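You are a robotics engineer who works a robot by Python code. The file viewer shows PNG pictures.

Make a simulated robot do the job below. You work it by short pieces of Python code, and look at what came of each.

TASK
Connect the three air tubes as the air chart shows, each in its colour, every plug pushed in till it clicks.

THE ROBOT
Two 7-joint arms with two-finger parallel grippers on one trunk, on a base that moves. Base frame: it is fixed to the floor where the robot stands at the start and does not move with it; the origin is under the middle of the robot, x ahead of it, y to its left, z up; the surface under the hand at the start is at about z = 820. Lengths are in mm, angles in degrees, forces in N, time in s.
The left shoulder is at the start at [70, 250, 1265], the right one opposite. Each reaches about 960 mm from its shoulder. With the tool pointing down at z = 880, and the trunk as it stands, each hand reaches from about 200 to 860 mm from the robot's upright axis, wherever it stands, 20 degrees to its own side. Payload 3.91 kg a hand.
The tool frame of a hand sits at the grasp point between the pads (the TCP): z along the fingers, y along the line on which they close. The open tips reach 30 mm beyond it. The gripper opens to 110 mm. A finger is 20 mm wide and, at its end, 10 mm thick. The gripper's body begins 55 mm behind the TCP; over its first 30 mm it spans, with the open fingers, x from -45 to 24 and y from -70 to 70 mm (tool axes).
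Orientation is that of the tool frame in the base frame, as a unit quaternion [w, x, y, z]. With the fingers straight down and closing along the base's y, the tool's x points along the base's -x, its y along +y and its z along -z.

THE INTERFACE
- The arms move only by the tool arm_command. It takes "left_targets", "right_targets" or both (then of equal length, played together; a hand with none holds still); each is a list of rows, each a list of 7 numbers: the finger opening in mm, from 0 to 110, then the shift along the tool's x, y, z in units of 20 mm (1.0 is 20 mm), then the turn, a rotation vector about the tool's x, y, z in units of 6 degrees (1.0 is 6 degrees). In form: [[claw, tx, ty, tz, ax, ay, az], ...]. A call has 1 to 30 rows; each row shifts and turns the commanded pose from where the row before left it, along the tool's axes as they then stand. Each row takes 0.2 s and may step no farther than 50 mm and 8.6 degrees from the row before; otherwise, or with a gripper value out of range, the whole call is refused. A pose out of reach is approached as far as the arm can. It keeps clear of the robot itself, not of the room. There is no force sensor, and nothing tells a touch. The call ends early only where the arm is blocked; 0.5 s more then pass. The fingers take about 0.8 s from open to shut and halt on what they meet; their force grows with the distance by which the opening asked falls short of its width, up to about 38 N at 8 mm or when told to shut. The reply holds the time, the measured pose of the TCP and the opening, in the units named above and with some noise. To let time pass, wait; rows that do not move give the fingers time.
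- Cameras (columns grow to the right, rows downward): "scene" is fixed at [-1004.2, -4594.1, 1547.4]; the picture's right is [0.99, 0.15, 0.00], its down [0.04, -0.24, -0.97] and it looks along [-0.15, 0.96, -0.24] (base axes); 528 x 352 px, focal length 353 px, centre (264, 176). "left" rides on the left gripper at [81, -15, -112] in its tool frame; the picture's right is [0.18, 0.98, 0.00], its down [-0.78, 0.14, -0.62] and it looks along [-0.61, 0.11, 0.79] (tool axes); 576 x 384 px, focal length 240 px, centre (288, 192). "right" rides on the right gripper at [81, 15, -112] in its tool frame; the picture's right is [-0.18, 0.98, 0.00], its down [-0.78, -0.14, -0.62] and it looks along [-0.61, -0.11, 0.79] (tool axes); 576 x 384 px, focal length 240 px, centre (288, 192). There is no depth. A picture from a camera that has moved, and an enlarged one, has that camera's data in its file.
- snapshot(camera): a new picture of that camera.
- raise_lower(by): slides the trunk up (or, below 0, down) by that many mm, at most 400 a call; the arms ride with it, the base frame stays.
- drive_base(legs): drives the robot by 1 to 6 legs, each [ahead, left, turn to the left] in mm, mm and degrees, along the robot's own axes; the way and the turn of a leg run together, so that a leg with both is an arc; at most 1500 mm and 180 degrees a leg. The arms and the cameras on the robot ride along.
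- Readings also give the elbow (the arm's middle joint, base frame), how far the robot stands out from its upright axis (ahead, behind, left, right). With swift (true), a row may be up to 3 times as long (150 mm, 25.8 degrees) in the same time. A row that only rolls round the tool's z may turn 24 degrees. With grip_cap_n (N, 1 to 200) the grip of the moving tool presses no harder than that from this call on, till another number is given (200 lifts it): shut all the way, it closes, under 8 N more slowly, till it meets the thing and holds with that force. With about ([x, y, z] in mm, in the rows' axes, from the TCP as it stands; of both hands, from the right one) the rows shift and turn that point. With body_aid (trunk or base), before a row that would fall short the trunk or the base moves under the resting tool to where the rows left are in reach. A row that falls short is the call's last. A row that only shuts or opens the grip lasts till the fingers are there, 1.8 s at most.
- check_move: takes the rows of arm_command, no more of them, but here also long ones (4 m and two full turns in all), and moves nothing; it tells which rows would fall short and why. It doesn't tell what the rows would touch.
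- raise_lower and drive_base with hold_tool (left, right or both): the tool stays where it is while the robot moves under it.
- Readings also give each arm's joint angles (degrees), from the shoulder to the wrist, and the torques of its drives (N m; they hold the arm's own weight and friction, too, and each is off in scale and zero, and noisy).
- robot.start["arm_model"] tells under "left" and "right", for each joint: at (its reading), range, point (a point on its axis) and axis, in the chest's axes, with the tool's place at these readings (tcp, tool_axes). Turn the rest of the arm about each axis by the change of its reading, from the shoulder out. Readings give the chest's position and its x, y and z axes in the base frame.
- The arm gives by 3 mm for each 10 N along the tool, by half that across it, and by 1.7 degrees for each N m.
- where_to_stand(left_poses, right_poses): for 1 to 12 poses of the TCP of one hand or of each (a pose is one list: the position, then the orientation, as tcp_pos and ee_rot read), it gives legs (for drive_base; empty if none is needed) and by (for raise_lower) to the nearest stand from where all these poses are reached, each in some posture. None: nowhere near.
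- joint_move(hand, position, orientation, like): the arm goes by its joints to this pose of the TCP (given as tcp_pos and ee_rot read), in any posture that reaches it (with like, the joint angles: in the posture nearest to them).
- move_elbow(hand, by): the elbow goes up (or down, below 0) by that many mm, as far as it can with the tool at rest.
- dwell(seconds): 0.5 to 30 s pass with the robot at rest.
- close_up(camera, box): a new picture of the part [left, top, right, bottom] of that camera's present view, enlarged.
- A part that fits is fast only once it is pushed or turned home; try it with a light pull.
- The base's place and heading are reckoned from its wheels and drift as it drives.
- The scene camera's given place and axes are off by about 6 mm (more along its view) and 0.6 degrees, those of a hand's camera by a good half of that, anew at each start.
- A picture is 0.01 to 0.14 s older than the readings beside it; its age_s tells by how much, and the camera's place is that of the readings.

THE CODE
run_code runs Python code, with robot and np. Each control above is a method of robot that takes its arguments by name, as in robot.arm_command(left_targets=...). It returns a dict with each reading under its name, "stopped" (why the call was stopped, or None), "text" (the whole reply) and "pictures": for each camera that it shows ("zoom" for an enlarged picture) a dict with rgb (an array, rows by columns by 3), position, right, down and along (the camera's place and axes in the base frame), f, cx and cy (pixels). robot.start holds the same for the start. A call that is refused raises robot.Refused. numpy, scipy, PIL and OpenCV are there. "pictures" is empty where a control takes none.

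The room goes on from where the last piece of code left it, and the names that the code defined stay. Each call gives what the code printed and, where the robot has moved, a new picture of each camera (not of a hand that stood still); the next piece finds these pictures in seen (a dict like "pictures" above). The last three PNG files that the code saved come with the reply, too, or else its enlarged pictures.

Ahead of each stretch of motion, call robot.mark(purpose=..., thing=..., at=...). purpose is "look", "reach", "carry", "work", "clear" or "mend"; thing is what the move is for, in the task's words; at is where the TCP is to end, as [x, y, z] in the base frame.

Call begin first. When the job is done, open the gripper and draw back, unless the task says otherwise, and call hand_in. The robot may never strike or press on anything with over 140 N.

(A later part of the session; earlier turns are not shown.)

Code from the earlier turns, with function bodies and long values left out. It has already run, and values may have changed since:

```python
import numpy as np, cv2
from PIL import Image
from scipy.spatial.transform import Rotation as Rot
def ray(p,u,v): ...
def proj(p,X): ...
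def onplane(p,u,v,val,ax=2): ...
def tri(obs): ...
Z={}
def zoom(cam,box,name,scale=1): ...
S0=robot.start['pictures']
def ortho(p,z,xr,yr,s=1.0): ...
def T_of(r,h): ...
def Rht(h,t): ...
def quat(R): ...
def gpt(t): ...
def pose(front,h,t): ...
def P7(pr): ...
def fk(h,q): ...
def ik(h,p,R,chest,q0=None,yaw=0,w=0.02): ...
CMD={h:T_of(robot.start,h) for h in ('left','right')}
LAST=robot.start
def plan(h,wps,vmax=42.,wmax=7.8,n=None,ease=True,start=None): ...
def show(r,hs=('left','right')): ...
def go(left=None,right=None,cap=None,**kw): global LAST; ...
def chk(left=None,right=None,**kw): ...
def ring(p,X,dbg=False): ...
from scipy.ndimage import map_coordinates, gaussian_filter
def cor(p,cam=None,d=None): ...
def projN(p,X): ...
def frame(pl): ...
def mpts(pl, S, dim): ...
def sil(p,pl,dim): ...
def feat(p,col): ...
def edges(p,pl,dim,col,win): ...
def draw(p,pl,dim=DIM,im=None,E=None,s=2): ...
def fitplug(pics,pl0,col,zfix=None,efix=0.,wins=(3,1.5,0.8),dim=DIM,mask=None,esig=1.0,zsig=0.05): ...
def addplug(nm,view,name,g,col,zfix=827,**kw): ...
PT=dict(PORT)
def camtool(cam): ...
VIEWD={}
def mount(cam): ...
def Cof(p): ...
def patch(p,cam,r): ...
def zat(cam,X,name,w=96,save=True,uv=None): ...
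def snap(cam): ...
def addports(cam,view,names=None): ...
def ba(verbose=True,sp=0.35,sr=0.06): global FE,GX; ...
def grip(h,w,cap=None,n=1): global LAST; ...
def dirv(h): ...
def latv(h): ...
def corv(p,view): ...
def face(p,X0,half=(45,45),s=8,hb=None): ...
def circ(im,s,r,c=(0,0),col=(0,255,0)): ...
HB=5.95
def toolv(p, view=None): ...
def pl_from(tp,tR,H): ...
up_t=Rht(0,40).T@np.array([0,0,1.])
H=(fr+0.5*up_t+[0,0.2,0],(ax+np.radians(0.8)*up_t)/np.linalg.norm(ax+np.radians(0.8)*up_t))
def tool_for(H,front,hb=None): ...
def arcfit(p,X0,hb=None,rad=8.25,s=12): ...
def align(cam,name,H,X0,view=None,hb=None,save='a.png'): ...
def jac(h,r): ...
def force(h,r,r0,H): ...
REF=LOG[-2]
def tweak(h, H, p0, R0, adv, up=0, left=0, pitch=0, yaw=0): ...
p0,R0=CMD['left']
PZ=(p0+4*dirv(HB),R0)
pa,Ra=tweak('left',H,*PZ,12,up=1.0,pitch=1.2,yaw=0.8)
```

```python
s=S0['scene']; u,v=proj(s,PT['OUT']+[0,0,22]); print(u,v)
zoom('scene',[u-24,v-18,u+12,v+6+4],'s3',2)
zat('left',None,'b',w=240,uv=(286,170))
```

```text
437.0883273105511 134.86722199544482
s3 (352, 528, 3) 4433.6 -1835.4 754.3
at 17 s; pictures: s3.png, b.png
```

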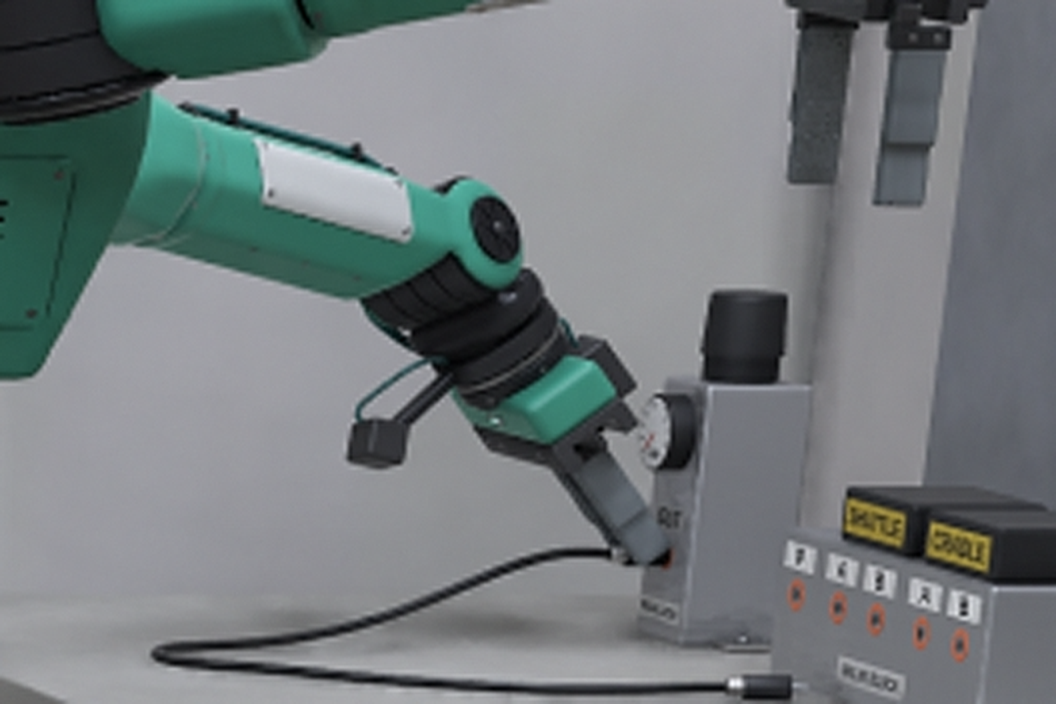

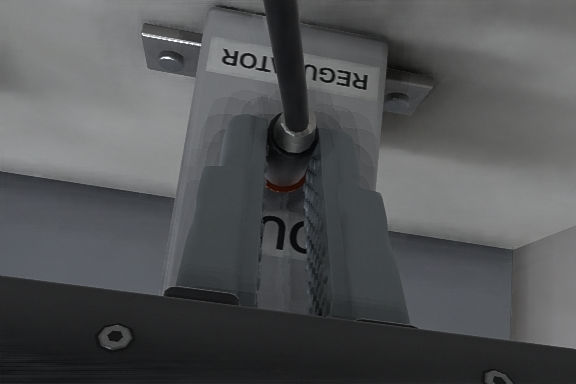

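```python
def status(cam,view,name,H,port,ref):
    force(cam,LAST,ref,H)
    addports(cam,view); ba(False,sp=0.8); print(VIEWD.get(view))
    zat(cam,None,name,w=96,uv=(286 if cam=='left' else 290,158),save=False)
    return align(cam,name,H,PT[port],view)
r=go(left=[(*tweak('left',H,*PZ,17.5,up=1.5,pitch=1.6,yaw=1.0),0)],vmax=3)
gap,need=status('left','lv12','h10',H,'OUT',REF)
```

```text
left t 18.0 p [675.6 806.7 893.4] err [-12.05  -1.39   1.06] [-0.07  2.01 -0.45] w 12.6 q [54.7, 54.0, -46.3, 23.1, 95.5, -45.3, -43.1] tq [32.51, 10.04, 9.14, 9.86, 1.84, 6.09, 0.17]
force by hand (along,left,up) [32.83  8.01  0.4 ]
lv12 P off px [-15.59  -5.16]
[ 0.53  0.22  0.67 -0.01  0.02 -0.  ]
arc n 45 med 0.04 c(right,up) [ 0.07 -0.07]
gap -4.13 plug head/elev [ 6.32 -0.6 ] tip(right,up) [-0.54 -1.04] need [0.62 0.96]
at 18 s; pictures: scene, left, a.png
```

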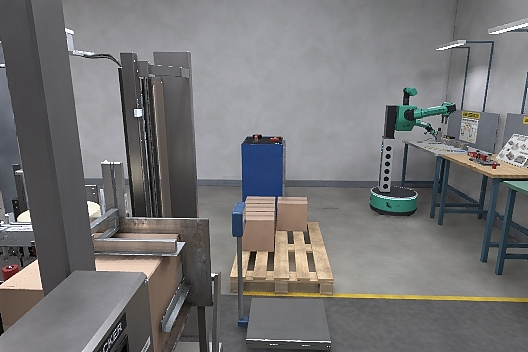

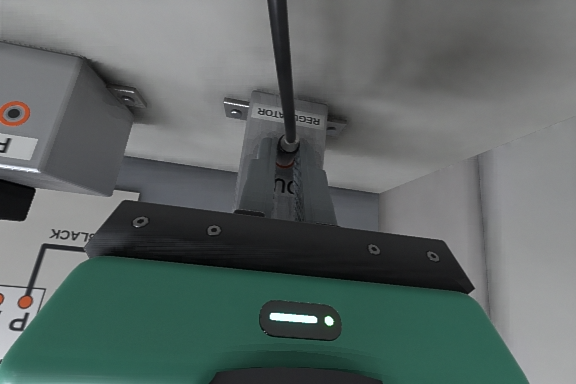

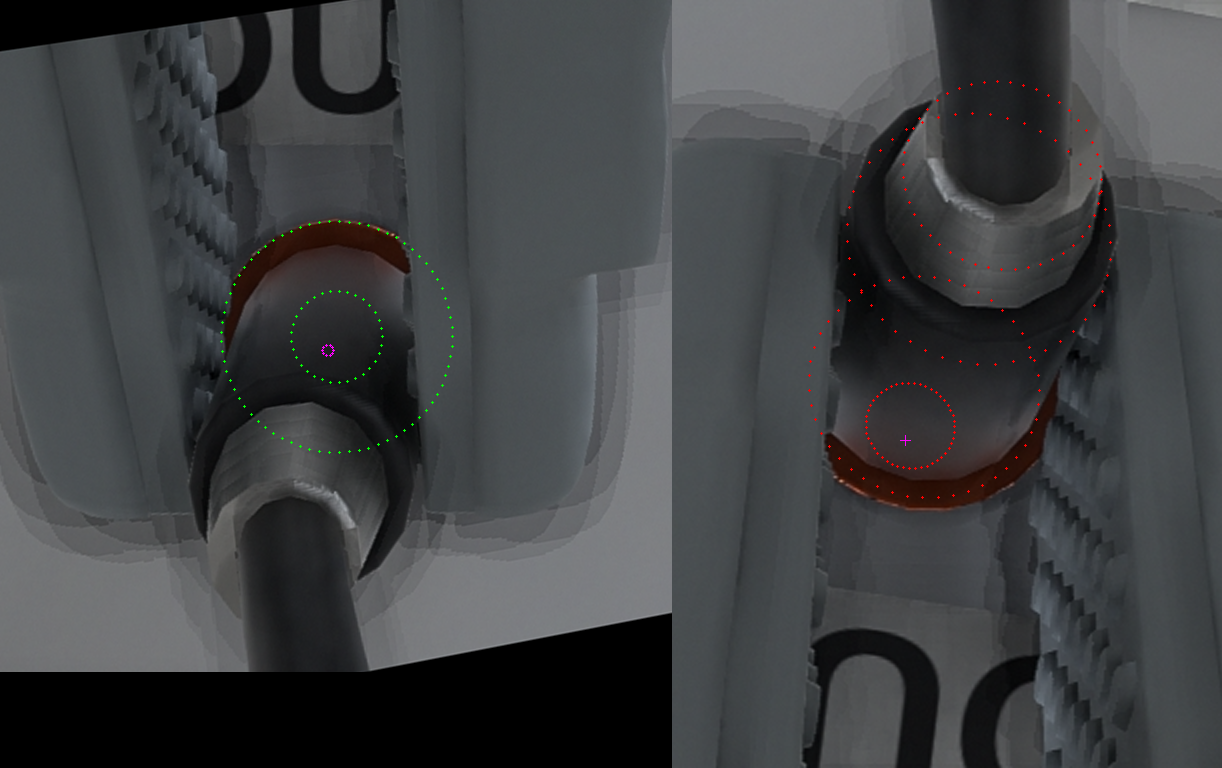

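```python
robot.mark(purpose='work',thing='light pull on black plug in OUT',at=[float(x) for x in PZ[0]])
r=go(left=[(*tweak('left',H,*PZ,-5.5,up=0.5),0)],vmax=5)
gap,need=status('left','lv13','h11',H,'OUT',REF)
```

```text
left t 19.5 p [663.1 805.9 895.2] err [-2.27 -0.4   3.02] [ 0.14 -0.2   0.18] w 12.2 q [48.9, 58.7, -45.5, 33.0, 96.2, -43.2, -38.1] tq [18.44, 15.33, 5.92, 3.67, 0.14, 0.71, -0.06]
force by hand (along,left,up) [ 0.65 -0.62 -0.2 ]
lv13 P off px [-8.49  9.91]
[ 0.5  -0.97  0.26  0.01  0.01  0.02]
arc n 88 med 0.07 c(right,up) [-1.08 -0.11]
gap 8.64 plug head/elev [6.16 0.27] tip(right,up) [-0.86  0.2 ] need [-0.23 -0.31]
at 20 s; pictures: scene, left, a.png
```

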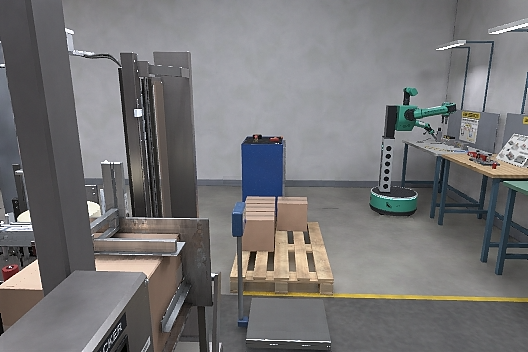

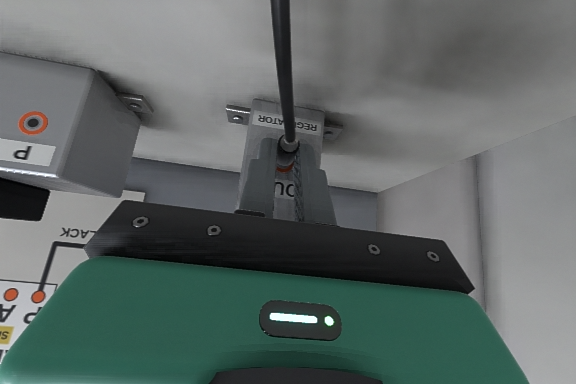

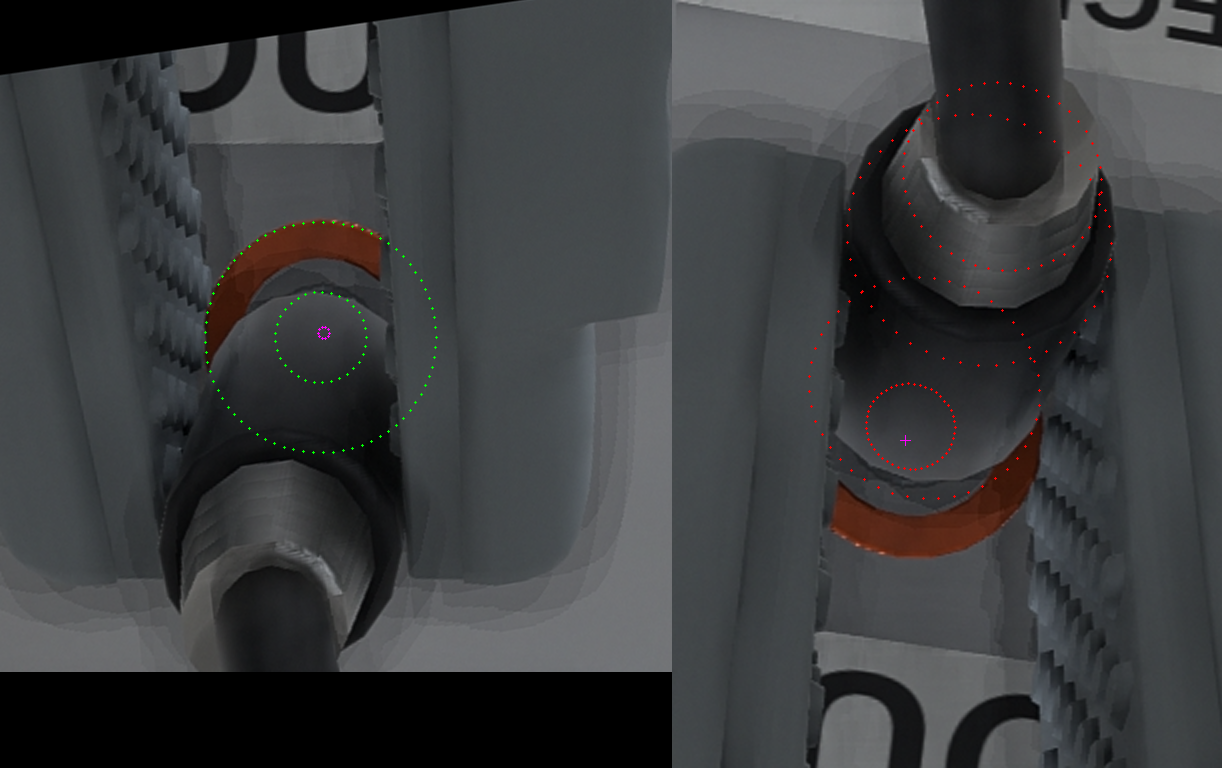

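```python
p0,R0=CMD['left']
robot.mark(purpose='mend',thing='draw black plug clear of OUT and press it home again',at=[float(x) for x in p0-8*dirv(HB)])
r=go(left=[(p0-8*dirv(HB),R0,0)],vmax=6)
H0=H
H=(H0[0]-3.9*H0[1]+0.0*up_t,H0[1])
REF=LAST
gap,need=status('left','lv14','h12',H,'OUT',REF)
```

```text
left t 20.5 p [656.1 806.  893.7] err [-1.31  0.53  1.52] [ 0.14 -0.2   0.18] w 12.2 q [46.7, 60.7, -45.4, 36.7, 96.4, -42.4, -36.0] tq [17.19, 16.38, 6.19, 3.8, 0.04, 0.88, -0.06]
force by hand (along,left,up) [0. 0. 0.]
lv14 P off px [11.32 -7.59]
[-0.64  0.83 -0.43 -0.01 -0.02 -0.02]
arc n 85 med 0.06 c(right,up) [-0.49 -0.23]
gap 19.68 plug head/elev [6.19 0.22] tip(right,up) [-0.62  0.78] need [ 0.13 -1.01]
at 20 s; pictures: scene, left, a.png
```

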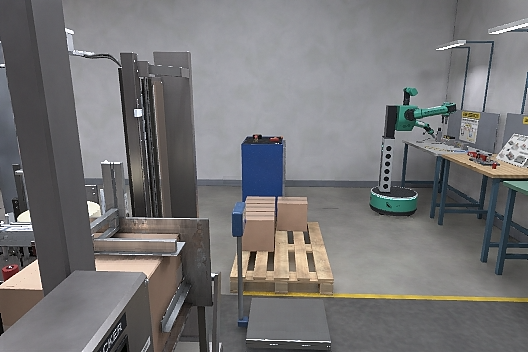

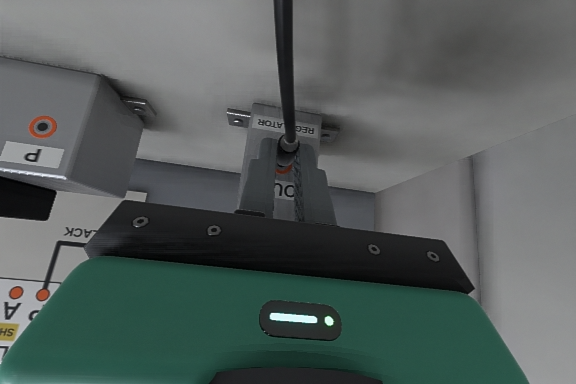

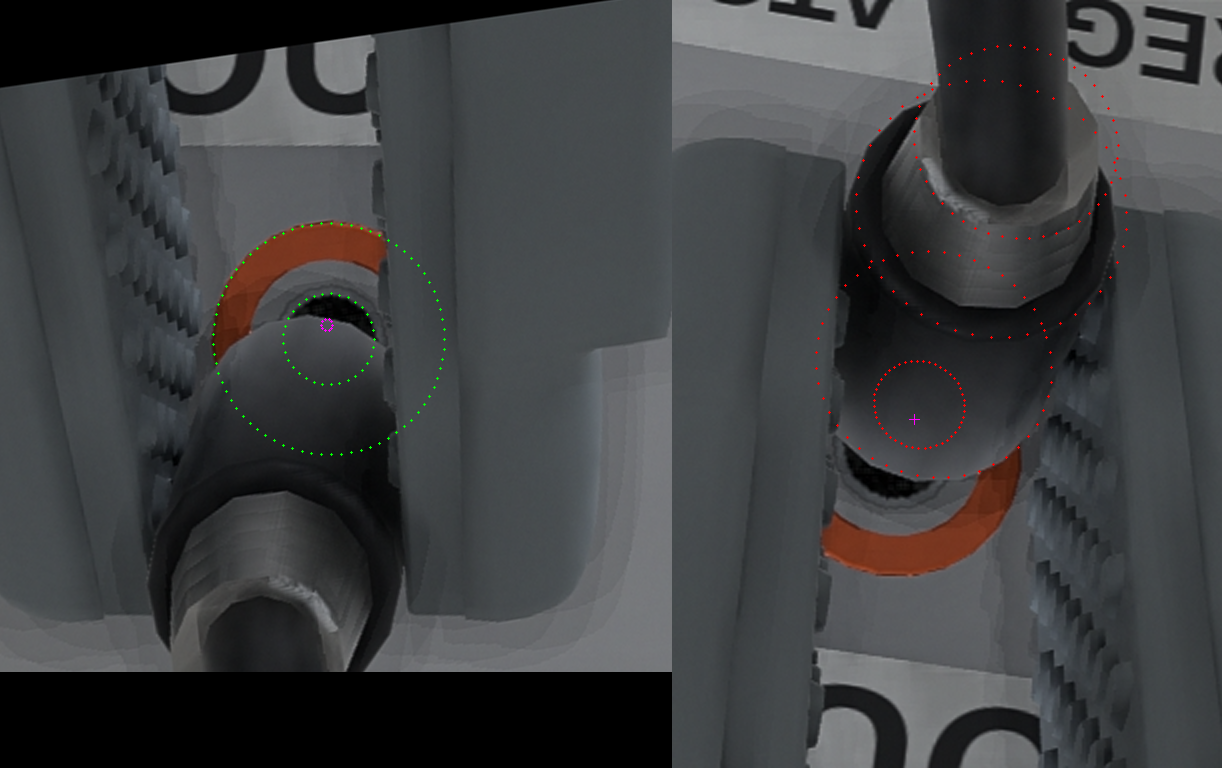

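```python
import io,contextlib
def quiet(f,*a,**k):
    with contextlib.redirect_stdout(io.StringIO()): return f(*a,**k)
def ringw(p,X0):
    # visible width of the orange ring above the plug, in the face plane
    im=face(p,X0,(4,12),20).astype(float); o=gaussian_filter((im[...,0]-im[...,2])/(im[...,0]+im[...,2]+20),1.0)[:,60:100].mean(1)
    m=np.clip((o-0.05)/(o.max()*0.9-0.05),0,1)[:200]; idx=np.where(m>0.5)[0]
    return (idx[-1]-idx[0]+1)/20 if len(idx) else 0
p0,R0=CMD['left']; PS=(p0+[0,0,-1.3],R0)
robot.mark(purpose='work',thing='push black plug into regulator OUT',at=[float(x) for x in PS[0]+20*dirv(HB)])
CURVE=[]
for i,a in enumerate([9,11,13,15,17,19,21,23,25]):
    r=quiet(go,left=[(*tweak('left',H,*PS,a),0)],vmax=6)
    F=quiet(force,'left',r,REF,H); v=f'lw{i}'
    quiet(addports,'left',v); ba(False,sp=0.8)
    p=zat('left',None,v+'h',w=96,uv=(286,158),save=False); tp,tR=toolv(p,v if v in VIEWD else None); pl=pl_from(tp,tR,H)
    print(a,'free gap',round(19.9-a,1),'gap',round((PT['OUT']-pl[:3])@dirv(HB),2),'F',np.array([F@dirv(HB),F@latv(HB),F[2]]),'j6',r['left_joint torques'][5],'elev',pl[4].round(2),'ringw',ringw(corv(p,v) if v in VIEWD else cor(p),PT['OUT']))
gap,need=align('left',v+'h',H,PT['OUT'],v)
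```

```text
9 free gap 10.9 gap 10.49 F [ 0.41 -0.44 -0.05] j6 0.87 elev 0.08 ringw 2.7
11 free gap 8.9 gap 8.7 F [2.18 0.82 0.42] j6 1.3 elev -0.02 ringw 2.7
13 free gap 6.9 gap 7.84 F [ 5.31  1.7  -1.69] j6 1.59 elev -0.08 ringw 2.7
15 free gap 4.9 gap 6.24 F [ 7.47  1.65 -1.61] j6 1.86 elev -0.19 ringw 2.65
17 free gap 2.9 gap 5.4 F [10.68  3.1  -2.04] j6 2.45 elev -0.57 ringw 2.7
19 free gap 0.9 gap 4.72 F [14.55  4.07 -2.06] j6 3.1 elev -0.7 ringw 2.65
21 free gap -1.1 gap 0.92 F [11.96  3.01 -2.81] j6 2.5 elev -0.44 ringw 2.1
23 free gap -3.1 gap 0.55 F [14.79  3.3  -2.1 ] j6 2.97 elev -0.67 ringw 1.9
25 free gap -5.1 gap 0.49 F [21.21  4.42 -3.5 ] j6 3.79 elev -0.86 ringw 1.9
arc n 44 med 0.06 c(right,up) [-0.28 -0.01]
gap 0.49 plug head/elev [ 5.87 -0.86] tip(right,up) [-0.68 -0.84] need [0.4  0.83]
at 26 s; pictures: scene, left, a.png
```

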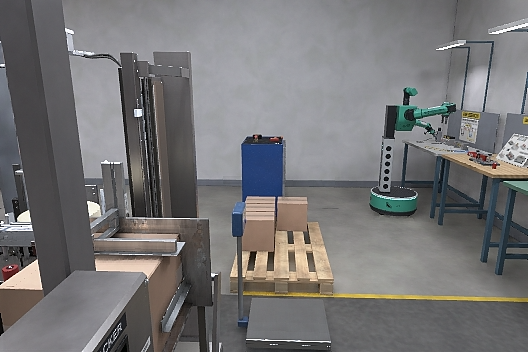

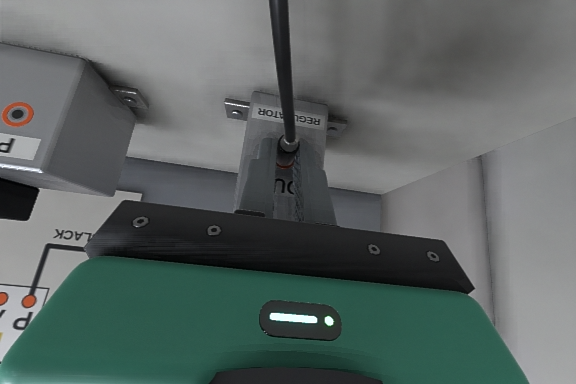

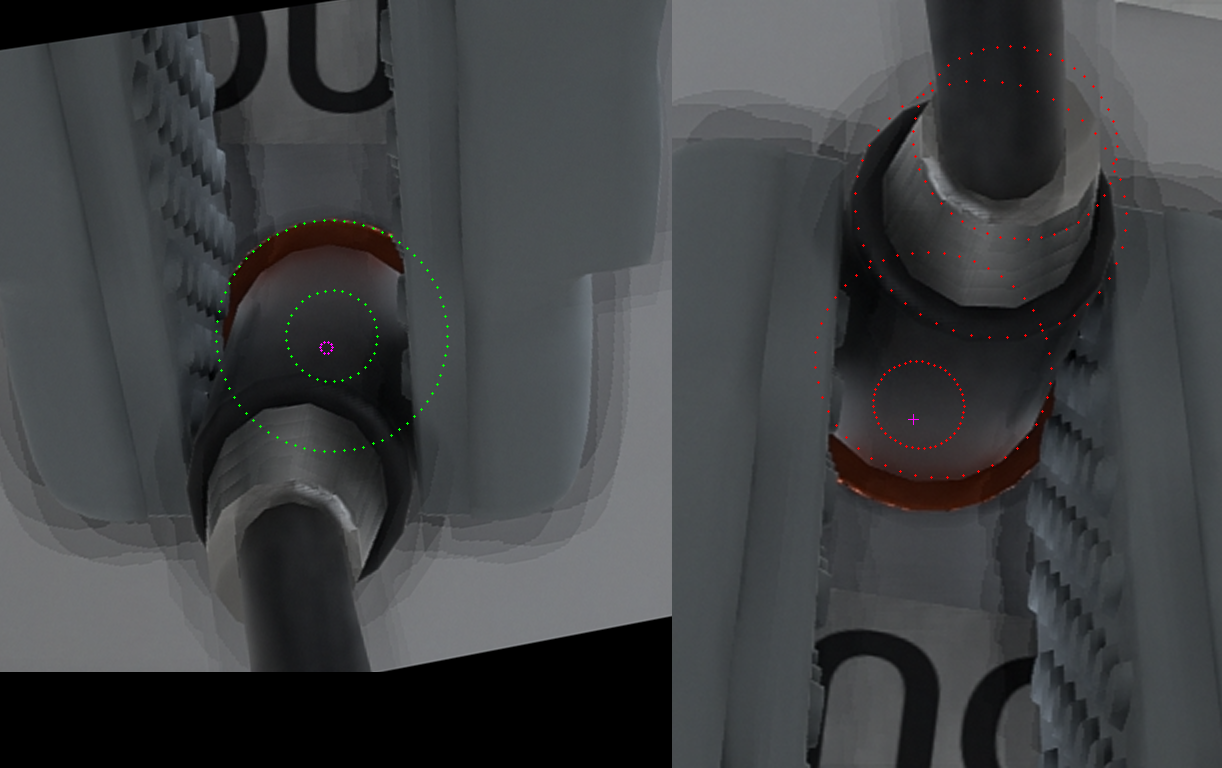

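```python
def quick(cam,v,H,port,ref):
    F=quiet(force,cam,LAST,ref,H)
    quiet(addports,cam,v); ba(False,sp=0.8)
    p=zat(cam,None,v+'h',w=96,uv=(286 if cam=='left' else 290,158),save=False); tp,tR=toolv(p,v if v in VIEWD else None); pl=pl_from(tp,tR,H)
    X=portnow(port); g=(X-pl[:3])@dirv(HB)
    print('gap',round(g,2),'F',np.array([F@dirv(HB),F@latv(HB),F[2]]),'j6',LAST[cam+'_joint torques'][5],'head/elev',pl[3:],'ringw',ringw(corv(p,v) if v in VIEWD else cor(p),X))
    return g,F
def portnow(n): return PT[n]
robot.mark(purpose='work',thing='light pull on black plug in OUT',at=[float(x) for x in PS[0]+18*dirv(HB)])
r=quiet(go,left=[(*tweak('left',H,*PS,17.3,up=0.4),0)],vmax=4)
quick('left','lx0',H,'OUT',REF)
```

```text
gap 0.38 F [ 4.28  0.52 -1.57] j6 1.29 head/elev [ 5.95 -0.12] ringw 1.95
at 26 s; pictures: scene, 194_zoom.png, 195_zoom.png, 196_zoom.png
```

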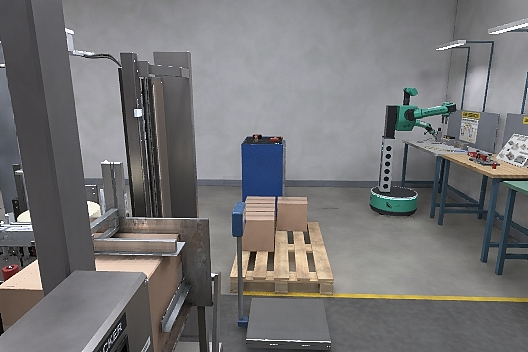

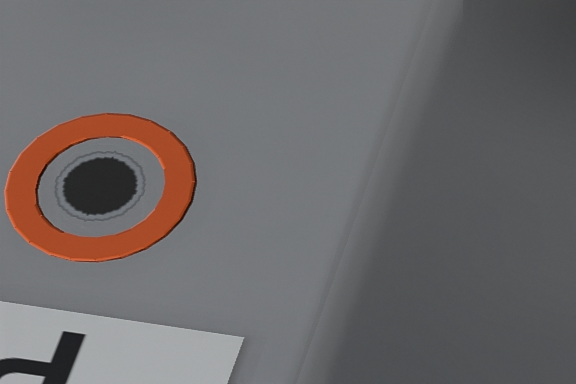

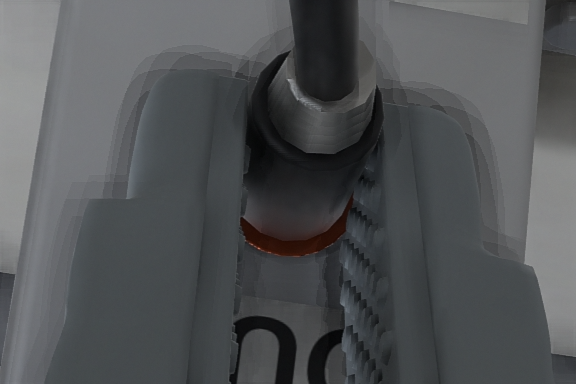

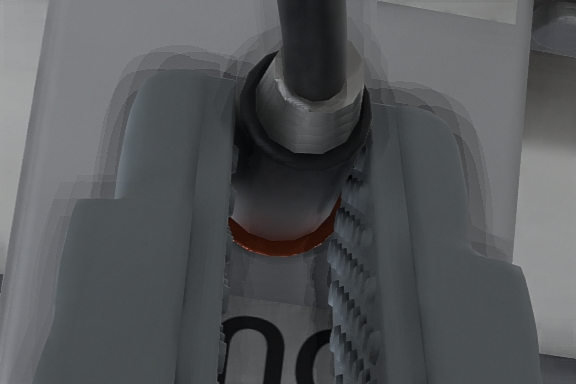

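```python
r=quiet(go,left=[(*tweak('left',H,*PS,14.0,up=0.4),0)],vmax=4)
quick('left','lx1',H,'OUT',REF)
Image.fromarray(np.hstack([Z['lx0h']['rgb'][:,150:420],Z['lx1h']['rgb'][:,150:420]])).save('a.png')
```

```text
gap 0.48 F [-5.83 -3.05  0.35] j6 -0.3 head/elev [6.15 0.32] ringw 2.05
at 27 s; pictures: scene, a.png
```

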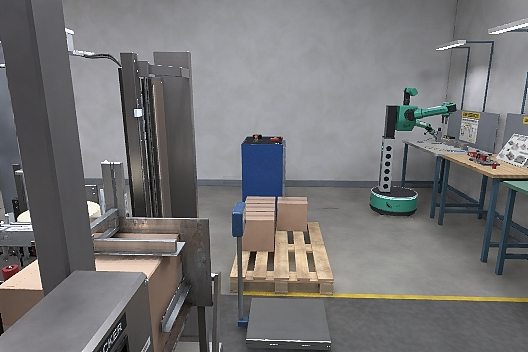

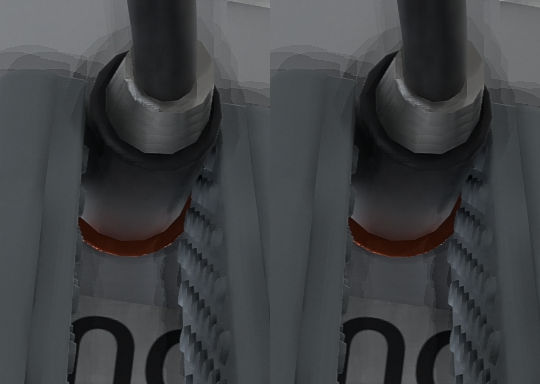

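```python
pa,Ra=tweak('left',H,*PS,16.5,up=0.4)
robot.mark(purpose='clear',thing='black tube, first plug',at=[float(x) for x in pa-35*Ra[:,2]])
r=quiet(go,left=[(pa,Ra,0)],vmax=4)
grip('left',34)
p1=pa-38*Ra[:,2]
p2,R2=pose((680,600,925),4,22)
r=go(left=[(p1,Ra,36)],vmax=20)
zat('left',PT['OUT']-10*dirv(HB),'o1',w=120)
robot.mark(purpose='reach',thing='black tube, second plug',at=[680,590,853])
r=go(left=[(p1+[-12,-50,35],Rht(5,35),40),(p2,R2,42)],vmax=38)
addports('left','lv20'); ba(['P','OUT'],sp=0.8)
```

```text
left t 28.1 p [674.5 807.  894.8] err [ 0.68 -0.18  3.52] [0.02 0.16 0.14] w 33.5 q [52.0, 56.1, -44.7, 27.7, 94.8, -44.9, -40.9] tq [18.55, 14.78, 4.96, 4.16, 0.15, 0.8, -0.07]
left t 29.3 p [649.4 804.  922.8] err [-0.57 -0.69  2.04] [ 0.07 -0.05  0.03] w 35.6 q [47.0, 64.8, -48.2, 42.8, 96.6, -43.1, -31.1] tq [16.65, 16.43, 7.02, 2.74, 0.03, 0.79, -0.08]
left t 31.1 p [655.8 597.3 954.9] err [-1.74 -1.13  4.34] [ 0.03 -0.28  0.09] w 41.5 q [53.0, 67.4, -57.7, 77.2, 72.9, -62.5, 11.9] tq [18.12, 11.67, 10.25, 2.99, -0.14, 0.6, -0.08]
lv20 B off px [-10.58   1.2 ]
lv20 A off px [-8.75  2.14]
lv20 sB off px [-7.35  2.31]
lv20 sA off px [-5.91  2.95]
cost 42.8 dof 100 left [ 1.44  1.8  -0.32 -0.44  0.18  0.01] [0.29 0.35 0.6  0.08 0.09 0.08] 
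right [ 0.53 -1.82  2.09 -0.08 -0.05  0.16] [0.4  0.57 0.68 0.17 0.12 0.09] {} FE [ 0.9  -0.29 -0.41]
OUT [701.62 809.78 870.06] [0.77 0.93 0.58]
P [719.21 641.12 869.97] [0.5  0.47 0.49]
max obs res 0.49 ('lv2', 'k2') max view [0.84 1.21 0.76 0.03 0.04 0.04]
at 31 s; pictures: scene, left, o1.png
```

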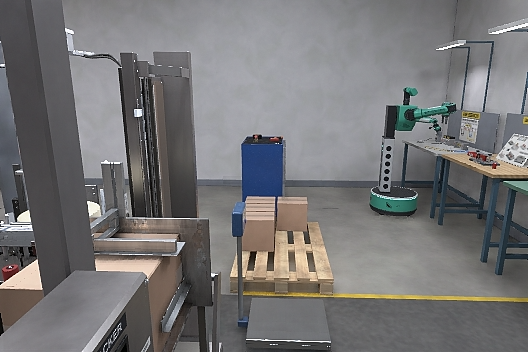

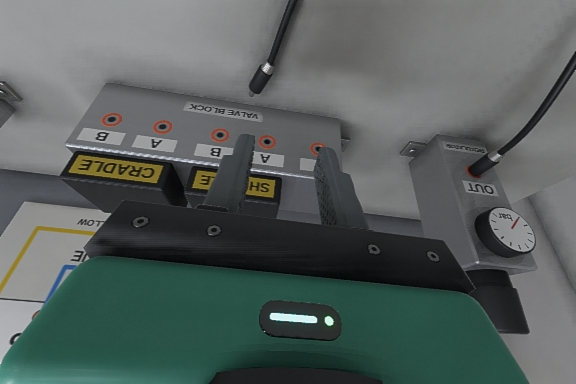

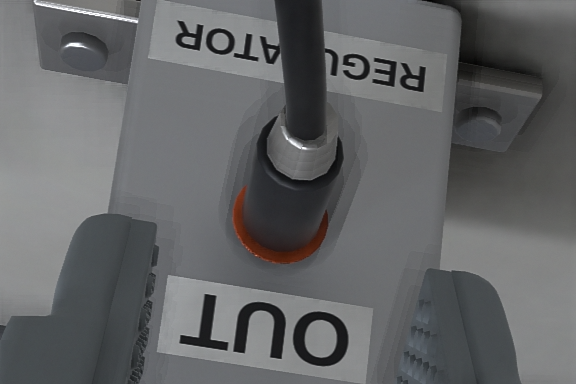

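```python
ZP=826.7
p=zat('left',None,'l12',w=96,uv=(262,78),save=False)
a=onplane(corv(p,'lv20'),288,230,ZP); 
s=snap('left'); f=onplane(s,255,89,ZP); b=onplane(s,267,68,ZP); hd=np.degrees(np.arctan2(*(f-b)[[1,0]])); print(f,b,hd)
pl,E=fitplug([corv(p,'lv20')],[*f,hd,0],'black',zfix=ZP,wins=(4,2,1,0.7),esig=0.1)
Image.fromarray(draw(corv(p,'lv20'),pl,E=E[0])).save('a.png')
print('front to face',(PT['sA']-pl[:3])@dirv(HB))
p=zat('left',PT['OUT']-8*dirv(HB),'o2',w=72,save=False)
Image.fromarray(draw(corv(p,'lv20'),np.r_[PT['OUT'],HB,0])).save('b.png')
```

```text
[702.26 567.81 826.7 ] [677.14 575.7  826.7 ] -17.437101387816845
plug [701.   568.59 826.68 -18.79   0.  ] n 46 med res mm 0.176
front to face 25.556515745641885
at 31 s; pictures: a.png, b.png
```

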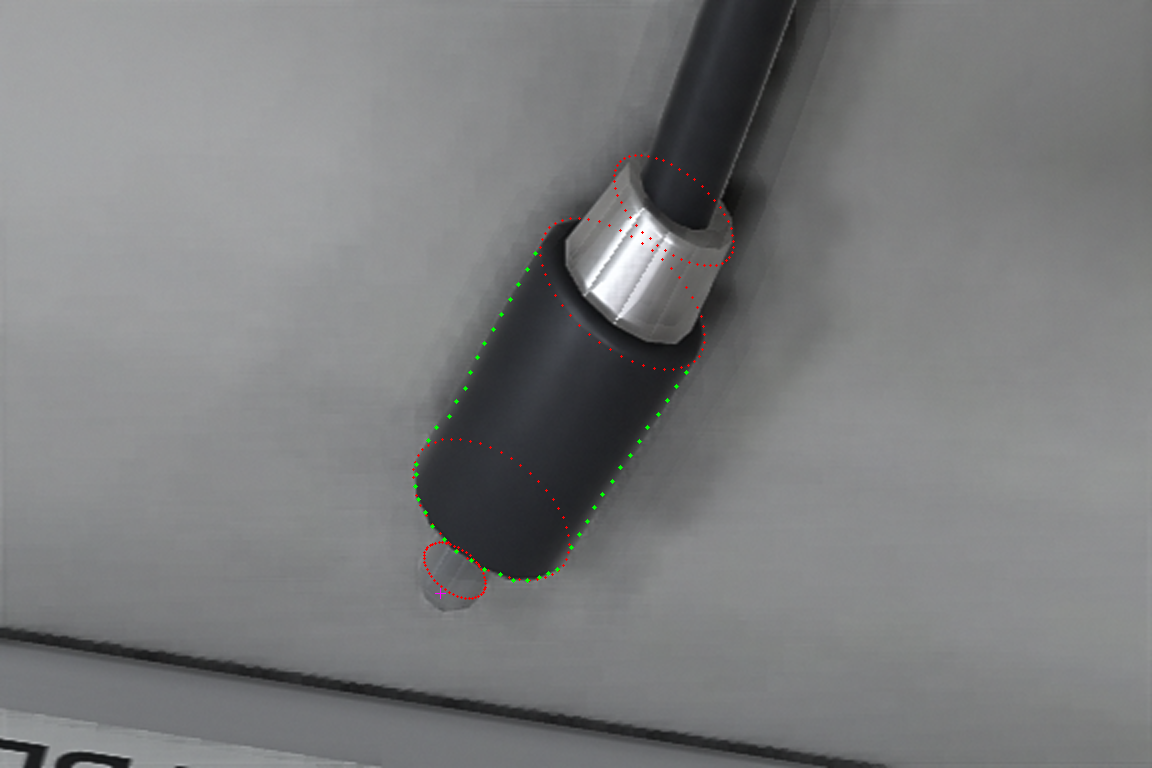

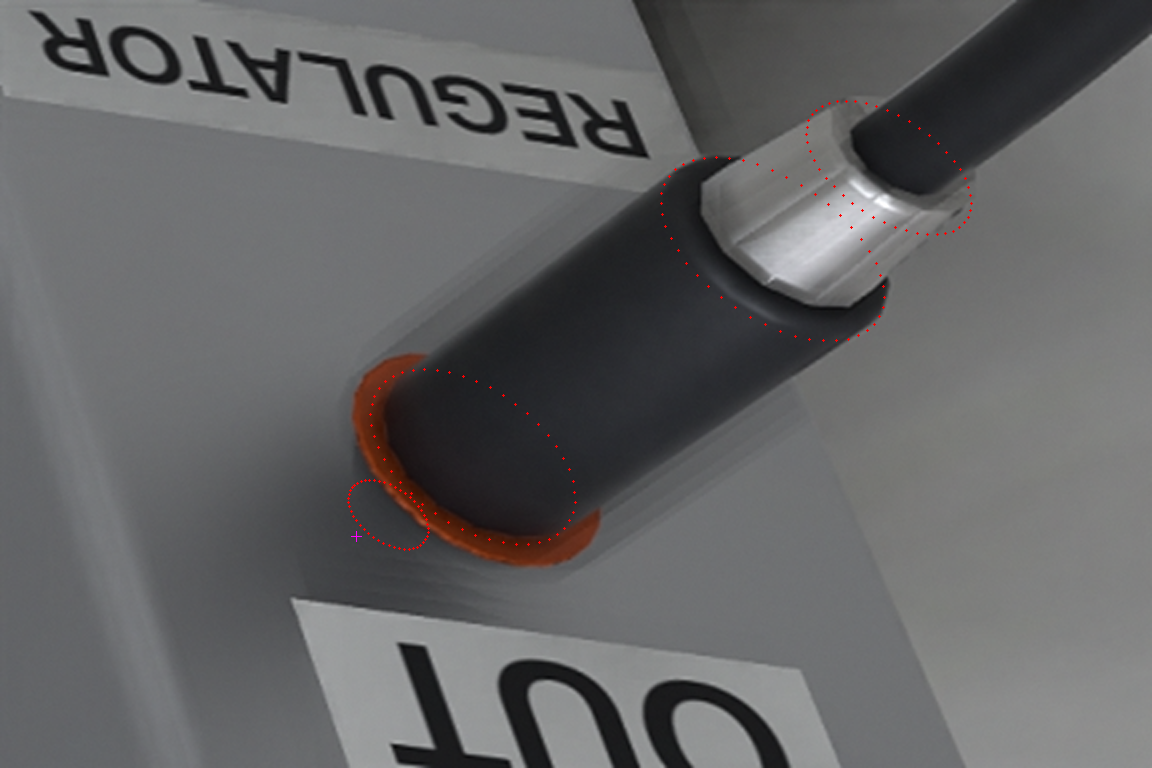

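```python
def gpt(t):
    t=np.radians(t); f=np.array([-np.cos(t),0,np.sin(t)]); u=np.array([-np.sin(t),0,-np.cos(t)])
    return np.array([10,0,30.])+6*u+(20*np.cos(t)+2.3)*f
tp,tR=toolv(Z['l12'],'lv20'); off=tp-CMD['left'][0]; print('off',off)
PL=pl.copy(); p,R=pose(PL[:3],PL[3],28)
off=np.array([off[0],off[1],3.0])
r=go(left=[(p-off+[-8,3,35],R,34),(p-off,R,30)],vmax=24)
def atplug(cam,view,PL,col,t):
    quiet(addports,cam,view); ba(False,sp=0.8); print('view',VIEWD.get(view))
    p=zat(cam,None,view+'g',w=120,uv=(286 if cam=='left' else 290,155),save=False); v=view if view in VIEWD else None
    q=corv(p,v) if v else cor(p); tp,tR=toolv(p,v)
    pl,E=fitplug([q],PL,col,zfix=ZP,wins=(3,1.5,0.8),esig=0.1); Image.fromarray(draw(q,pl,E=E[0])).save('a.png')
    print('in tool',tR.T@(pl[:3]-tp),'want',gpt(t),'low corner z',(tp+tR@[10,0,30])[2],'off',tp-CMD[cam][0],'shift needed',pl[:3]-tp-tR@gpt(t))
    return pl,tp,tR
pl,tp,tR=atplug('left','lv21',PL,'black',28)
```

```text
off [-1.76 -0.42  3.66]
left t 33.1 p [677.7 578.2 851.8] err [-1.2   1.07  2.93] [ 0.37  0.26 -0.1 ] w 29.8 q [46.9, 59.8, -58.3, 64.0, 85.5, -48.9, -23.8] tq [18.4, 11.97, 8.46, 3.33, 0.07, 0.56, -0.04]
view [ 0.12 -0.61  0.25  0.02  0.01  0.02]
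plug [703.65 567.64 826.66 -19.79   0.  ] n 39 med res mm 0.228
in tool [-13.54  -1.78  34.64] want [-10.44   0.    34.07] low corner z 819.9104780249863 off [-1.21  1.14  2.27] shift needed [ 2.28 -2.66  0.92]
at 33 s; pictures: scene, left, a.png
```

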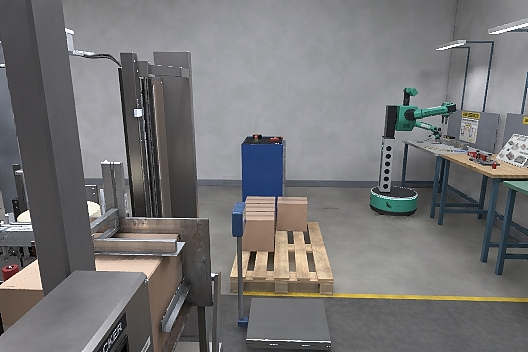

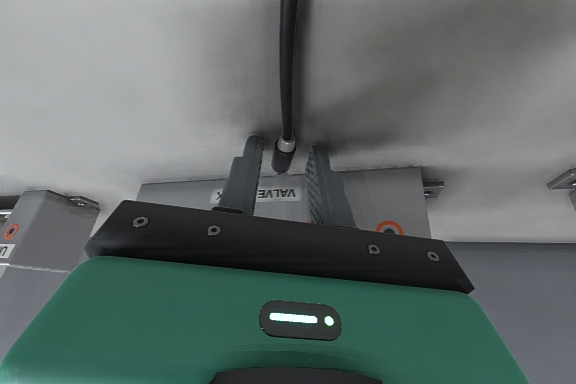

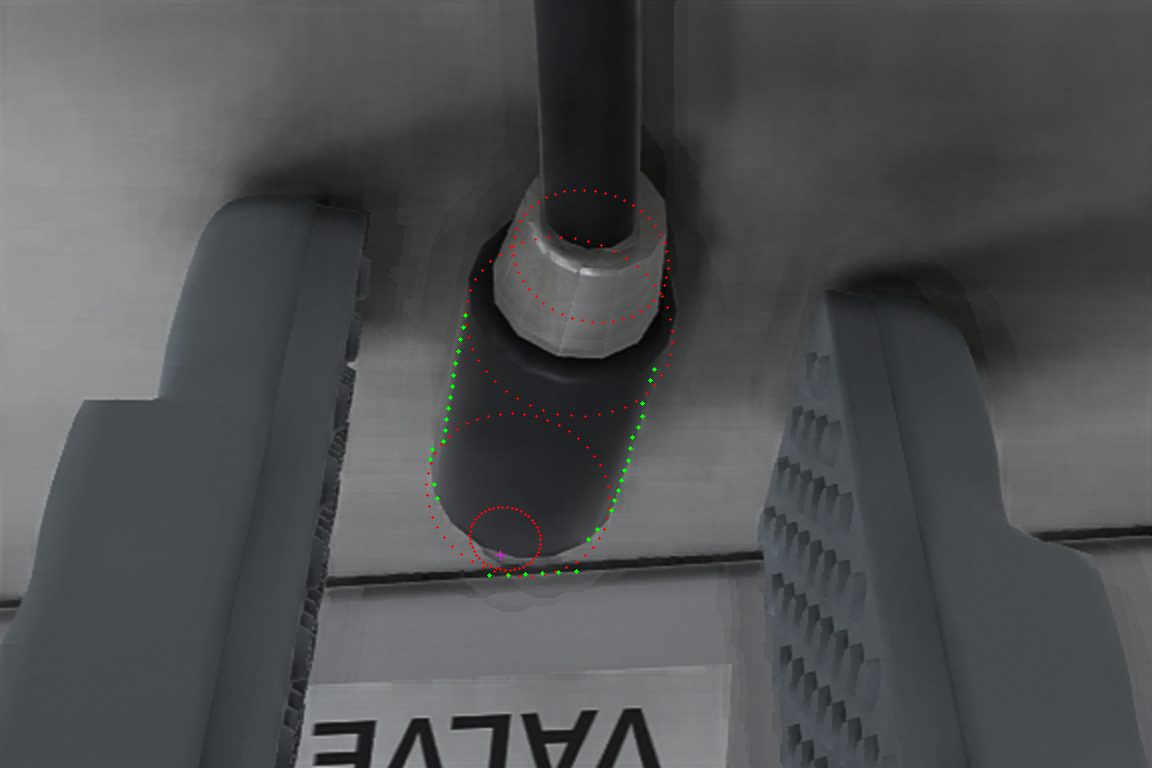

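```python
q=corv(Z['lv21g'],'lv21'); pl,E=fitplug([q],pl-np.r_[3.5*dirv(pl[3]),0,0],'black',zfix=ZP,wins=(0.8,0.6),esig=0.1)
Image.fromarray(draw(q,pl,E=E[0])).save('a.png')
print('in tool',tR.T@(pl[:3]-tp),gpt(28))
def inhand(pl,tp,tR):
    fr=tR.T@(pl[:3]-tp); ax=tR.T@frame(pl)[:,0]; fr[1]=0; ax[1]=0; return fr,ax/np.linalg.norm(ax)
H=inhand(pl,tp,tR)
grip('left',0)
p=zat('left',None,'h20',w=96,uv=(286,158),save=False)
Image.fromarray(draw(cor(p),pl_from(p['tcp'],p['Rt'],H))).save('b.png')
```

```text
plug [700.76 568.61 826.68 -20.33   0.  ] n 40 med res mm 0.082
in tool [-10.84  -1.79  33.22] [-10.44   0.    34.07]
left t 33.7 p [678.9 577.2 850.5] err [0.   0.07 1.63] [ 0.26 -0.2   0.01] w 12.5 q [46.6, 59.9, -58.2, 64.3, 85.6, -48.4, -23.9] tq [18.26, 13.05, 8.36, 2.79, -0.3, 0.78, -0.01]
at 34 s; pictures: scene, left, a.png, b.png
```

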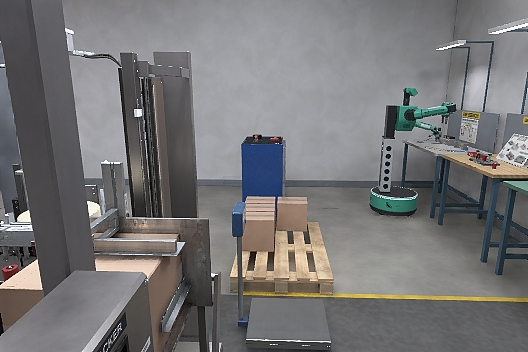

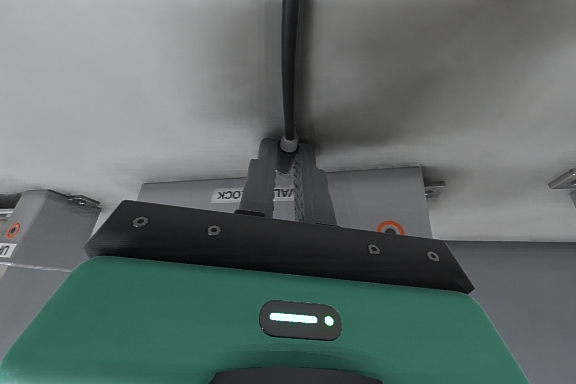

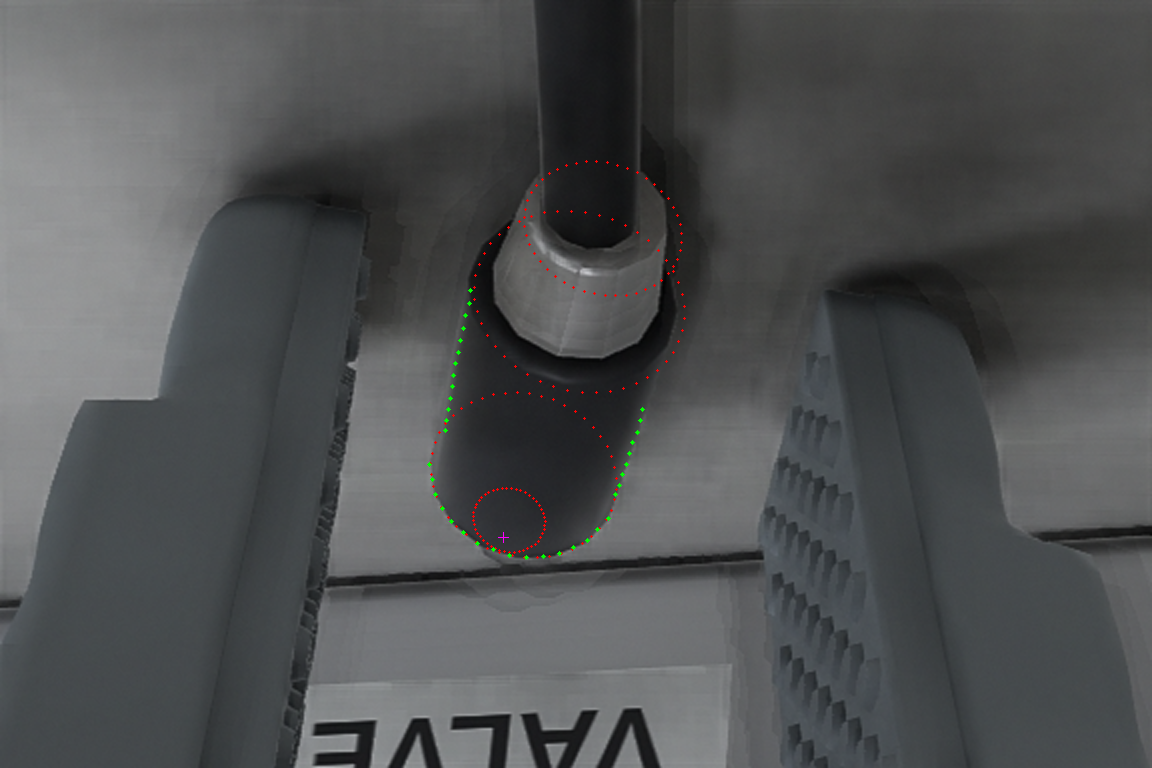

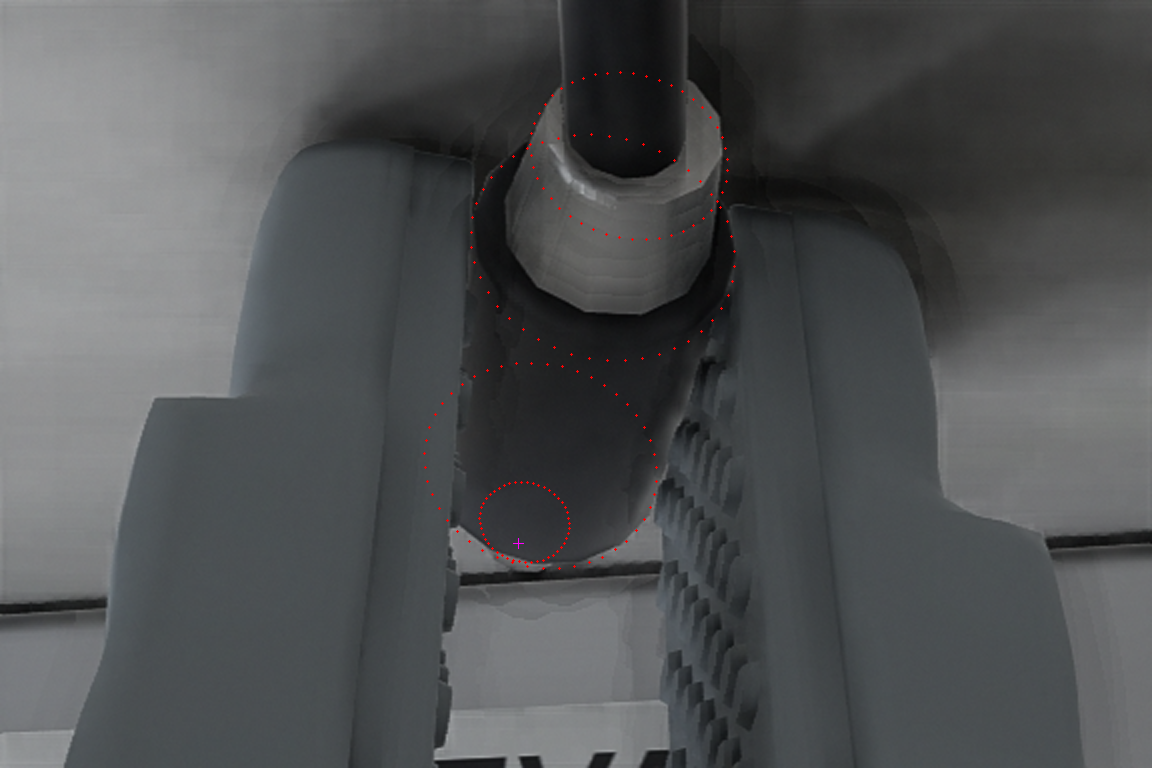

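```python
H=(H[0]-0.6*H[1],H[1])
off=np.array([-1.0,0.,2.7])
pa,Ra=tool_for(H,PT['P']-18*dirv(HB)+[0,0,-0.5])
robot.mark(purpose='carry',thing='black tube, second plug to valve block P',at=[float(x) for x in pa])
p0,R0=CMD['left']; pb,Rb=tool_for(H,PT['P']-34*dirv(HB)-22*latv(HB)+[0,0,0],HB-5)
r=go(left=[(p0+[-6,5,22],R0,0),(pb-off,Rb,0),(pa-off,Ra,0)],vmax=22)
REF=LAST
gap,need=status('left','lv22','h21',H,'P',REF)
```

```text
left t 35.4 p [677.6 636.1 893.8] err [-0.47 -0.67  2.58] [ 0.08  0.05 -0.03] w 0.0 q [49.5, 63.2, -57.8, 65.9, 73.2, -51.2, 6.3] tq [18.65, 14.03, 9.03, 2.82, -0.22, 0.65, -0.05]
force by hand (along,left,up) [0. 0. 0.]
lv22 A off px [-1.76 -2.59]
lv22 sB off px [-4.29 -2.55]
lv22 sA off px [-5.42 -2.33]
[ 0.48  0.27 -0.24 -0.    0.   -0.01]
gap 17.96 plug head/elev [ 6.05 -0.4 ] tip(right,up) [-0.12 -0.53] need None
at 35 s; pictures: scene, left, a.png
```

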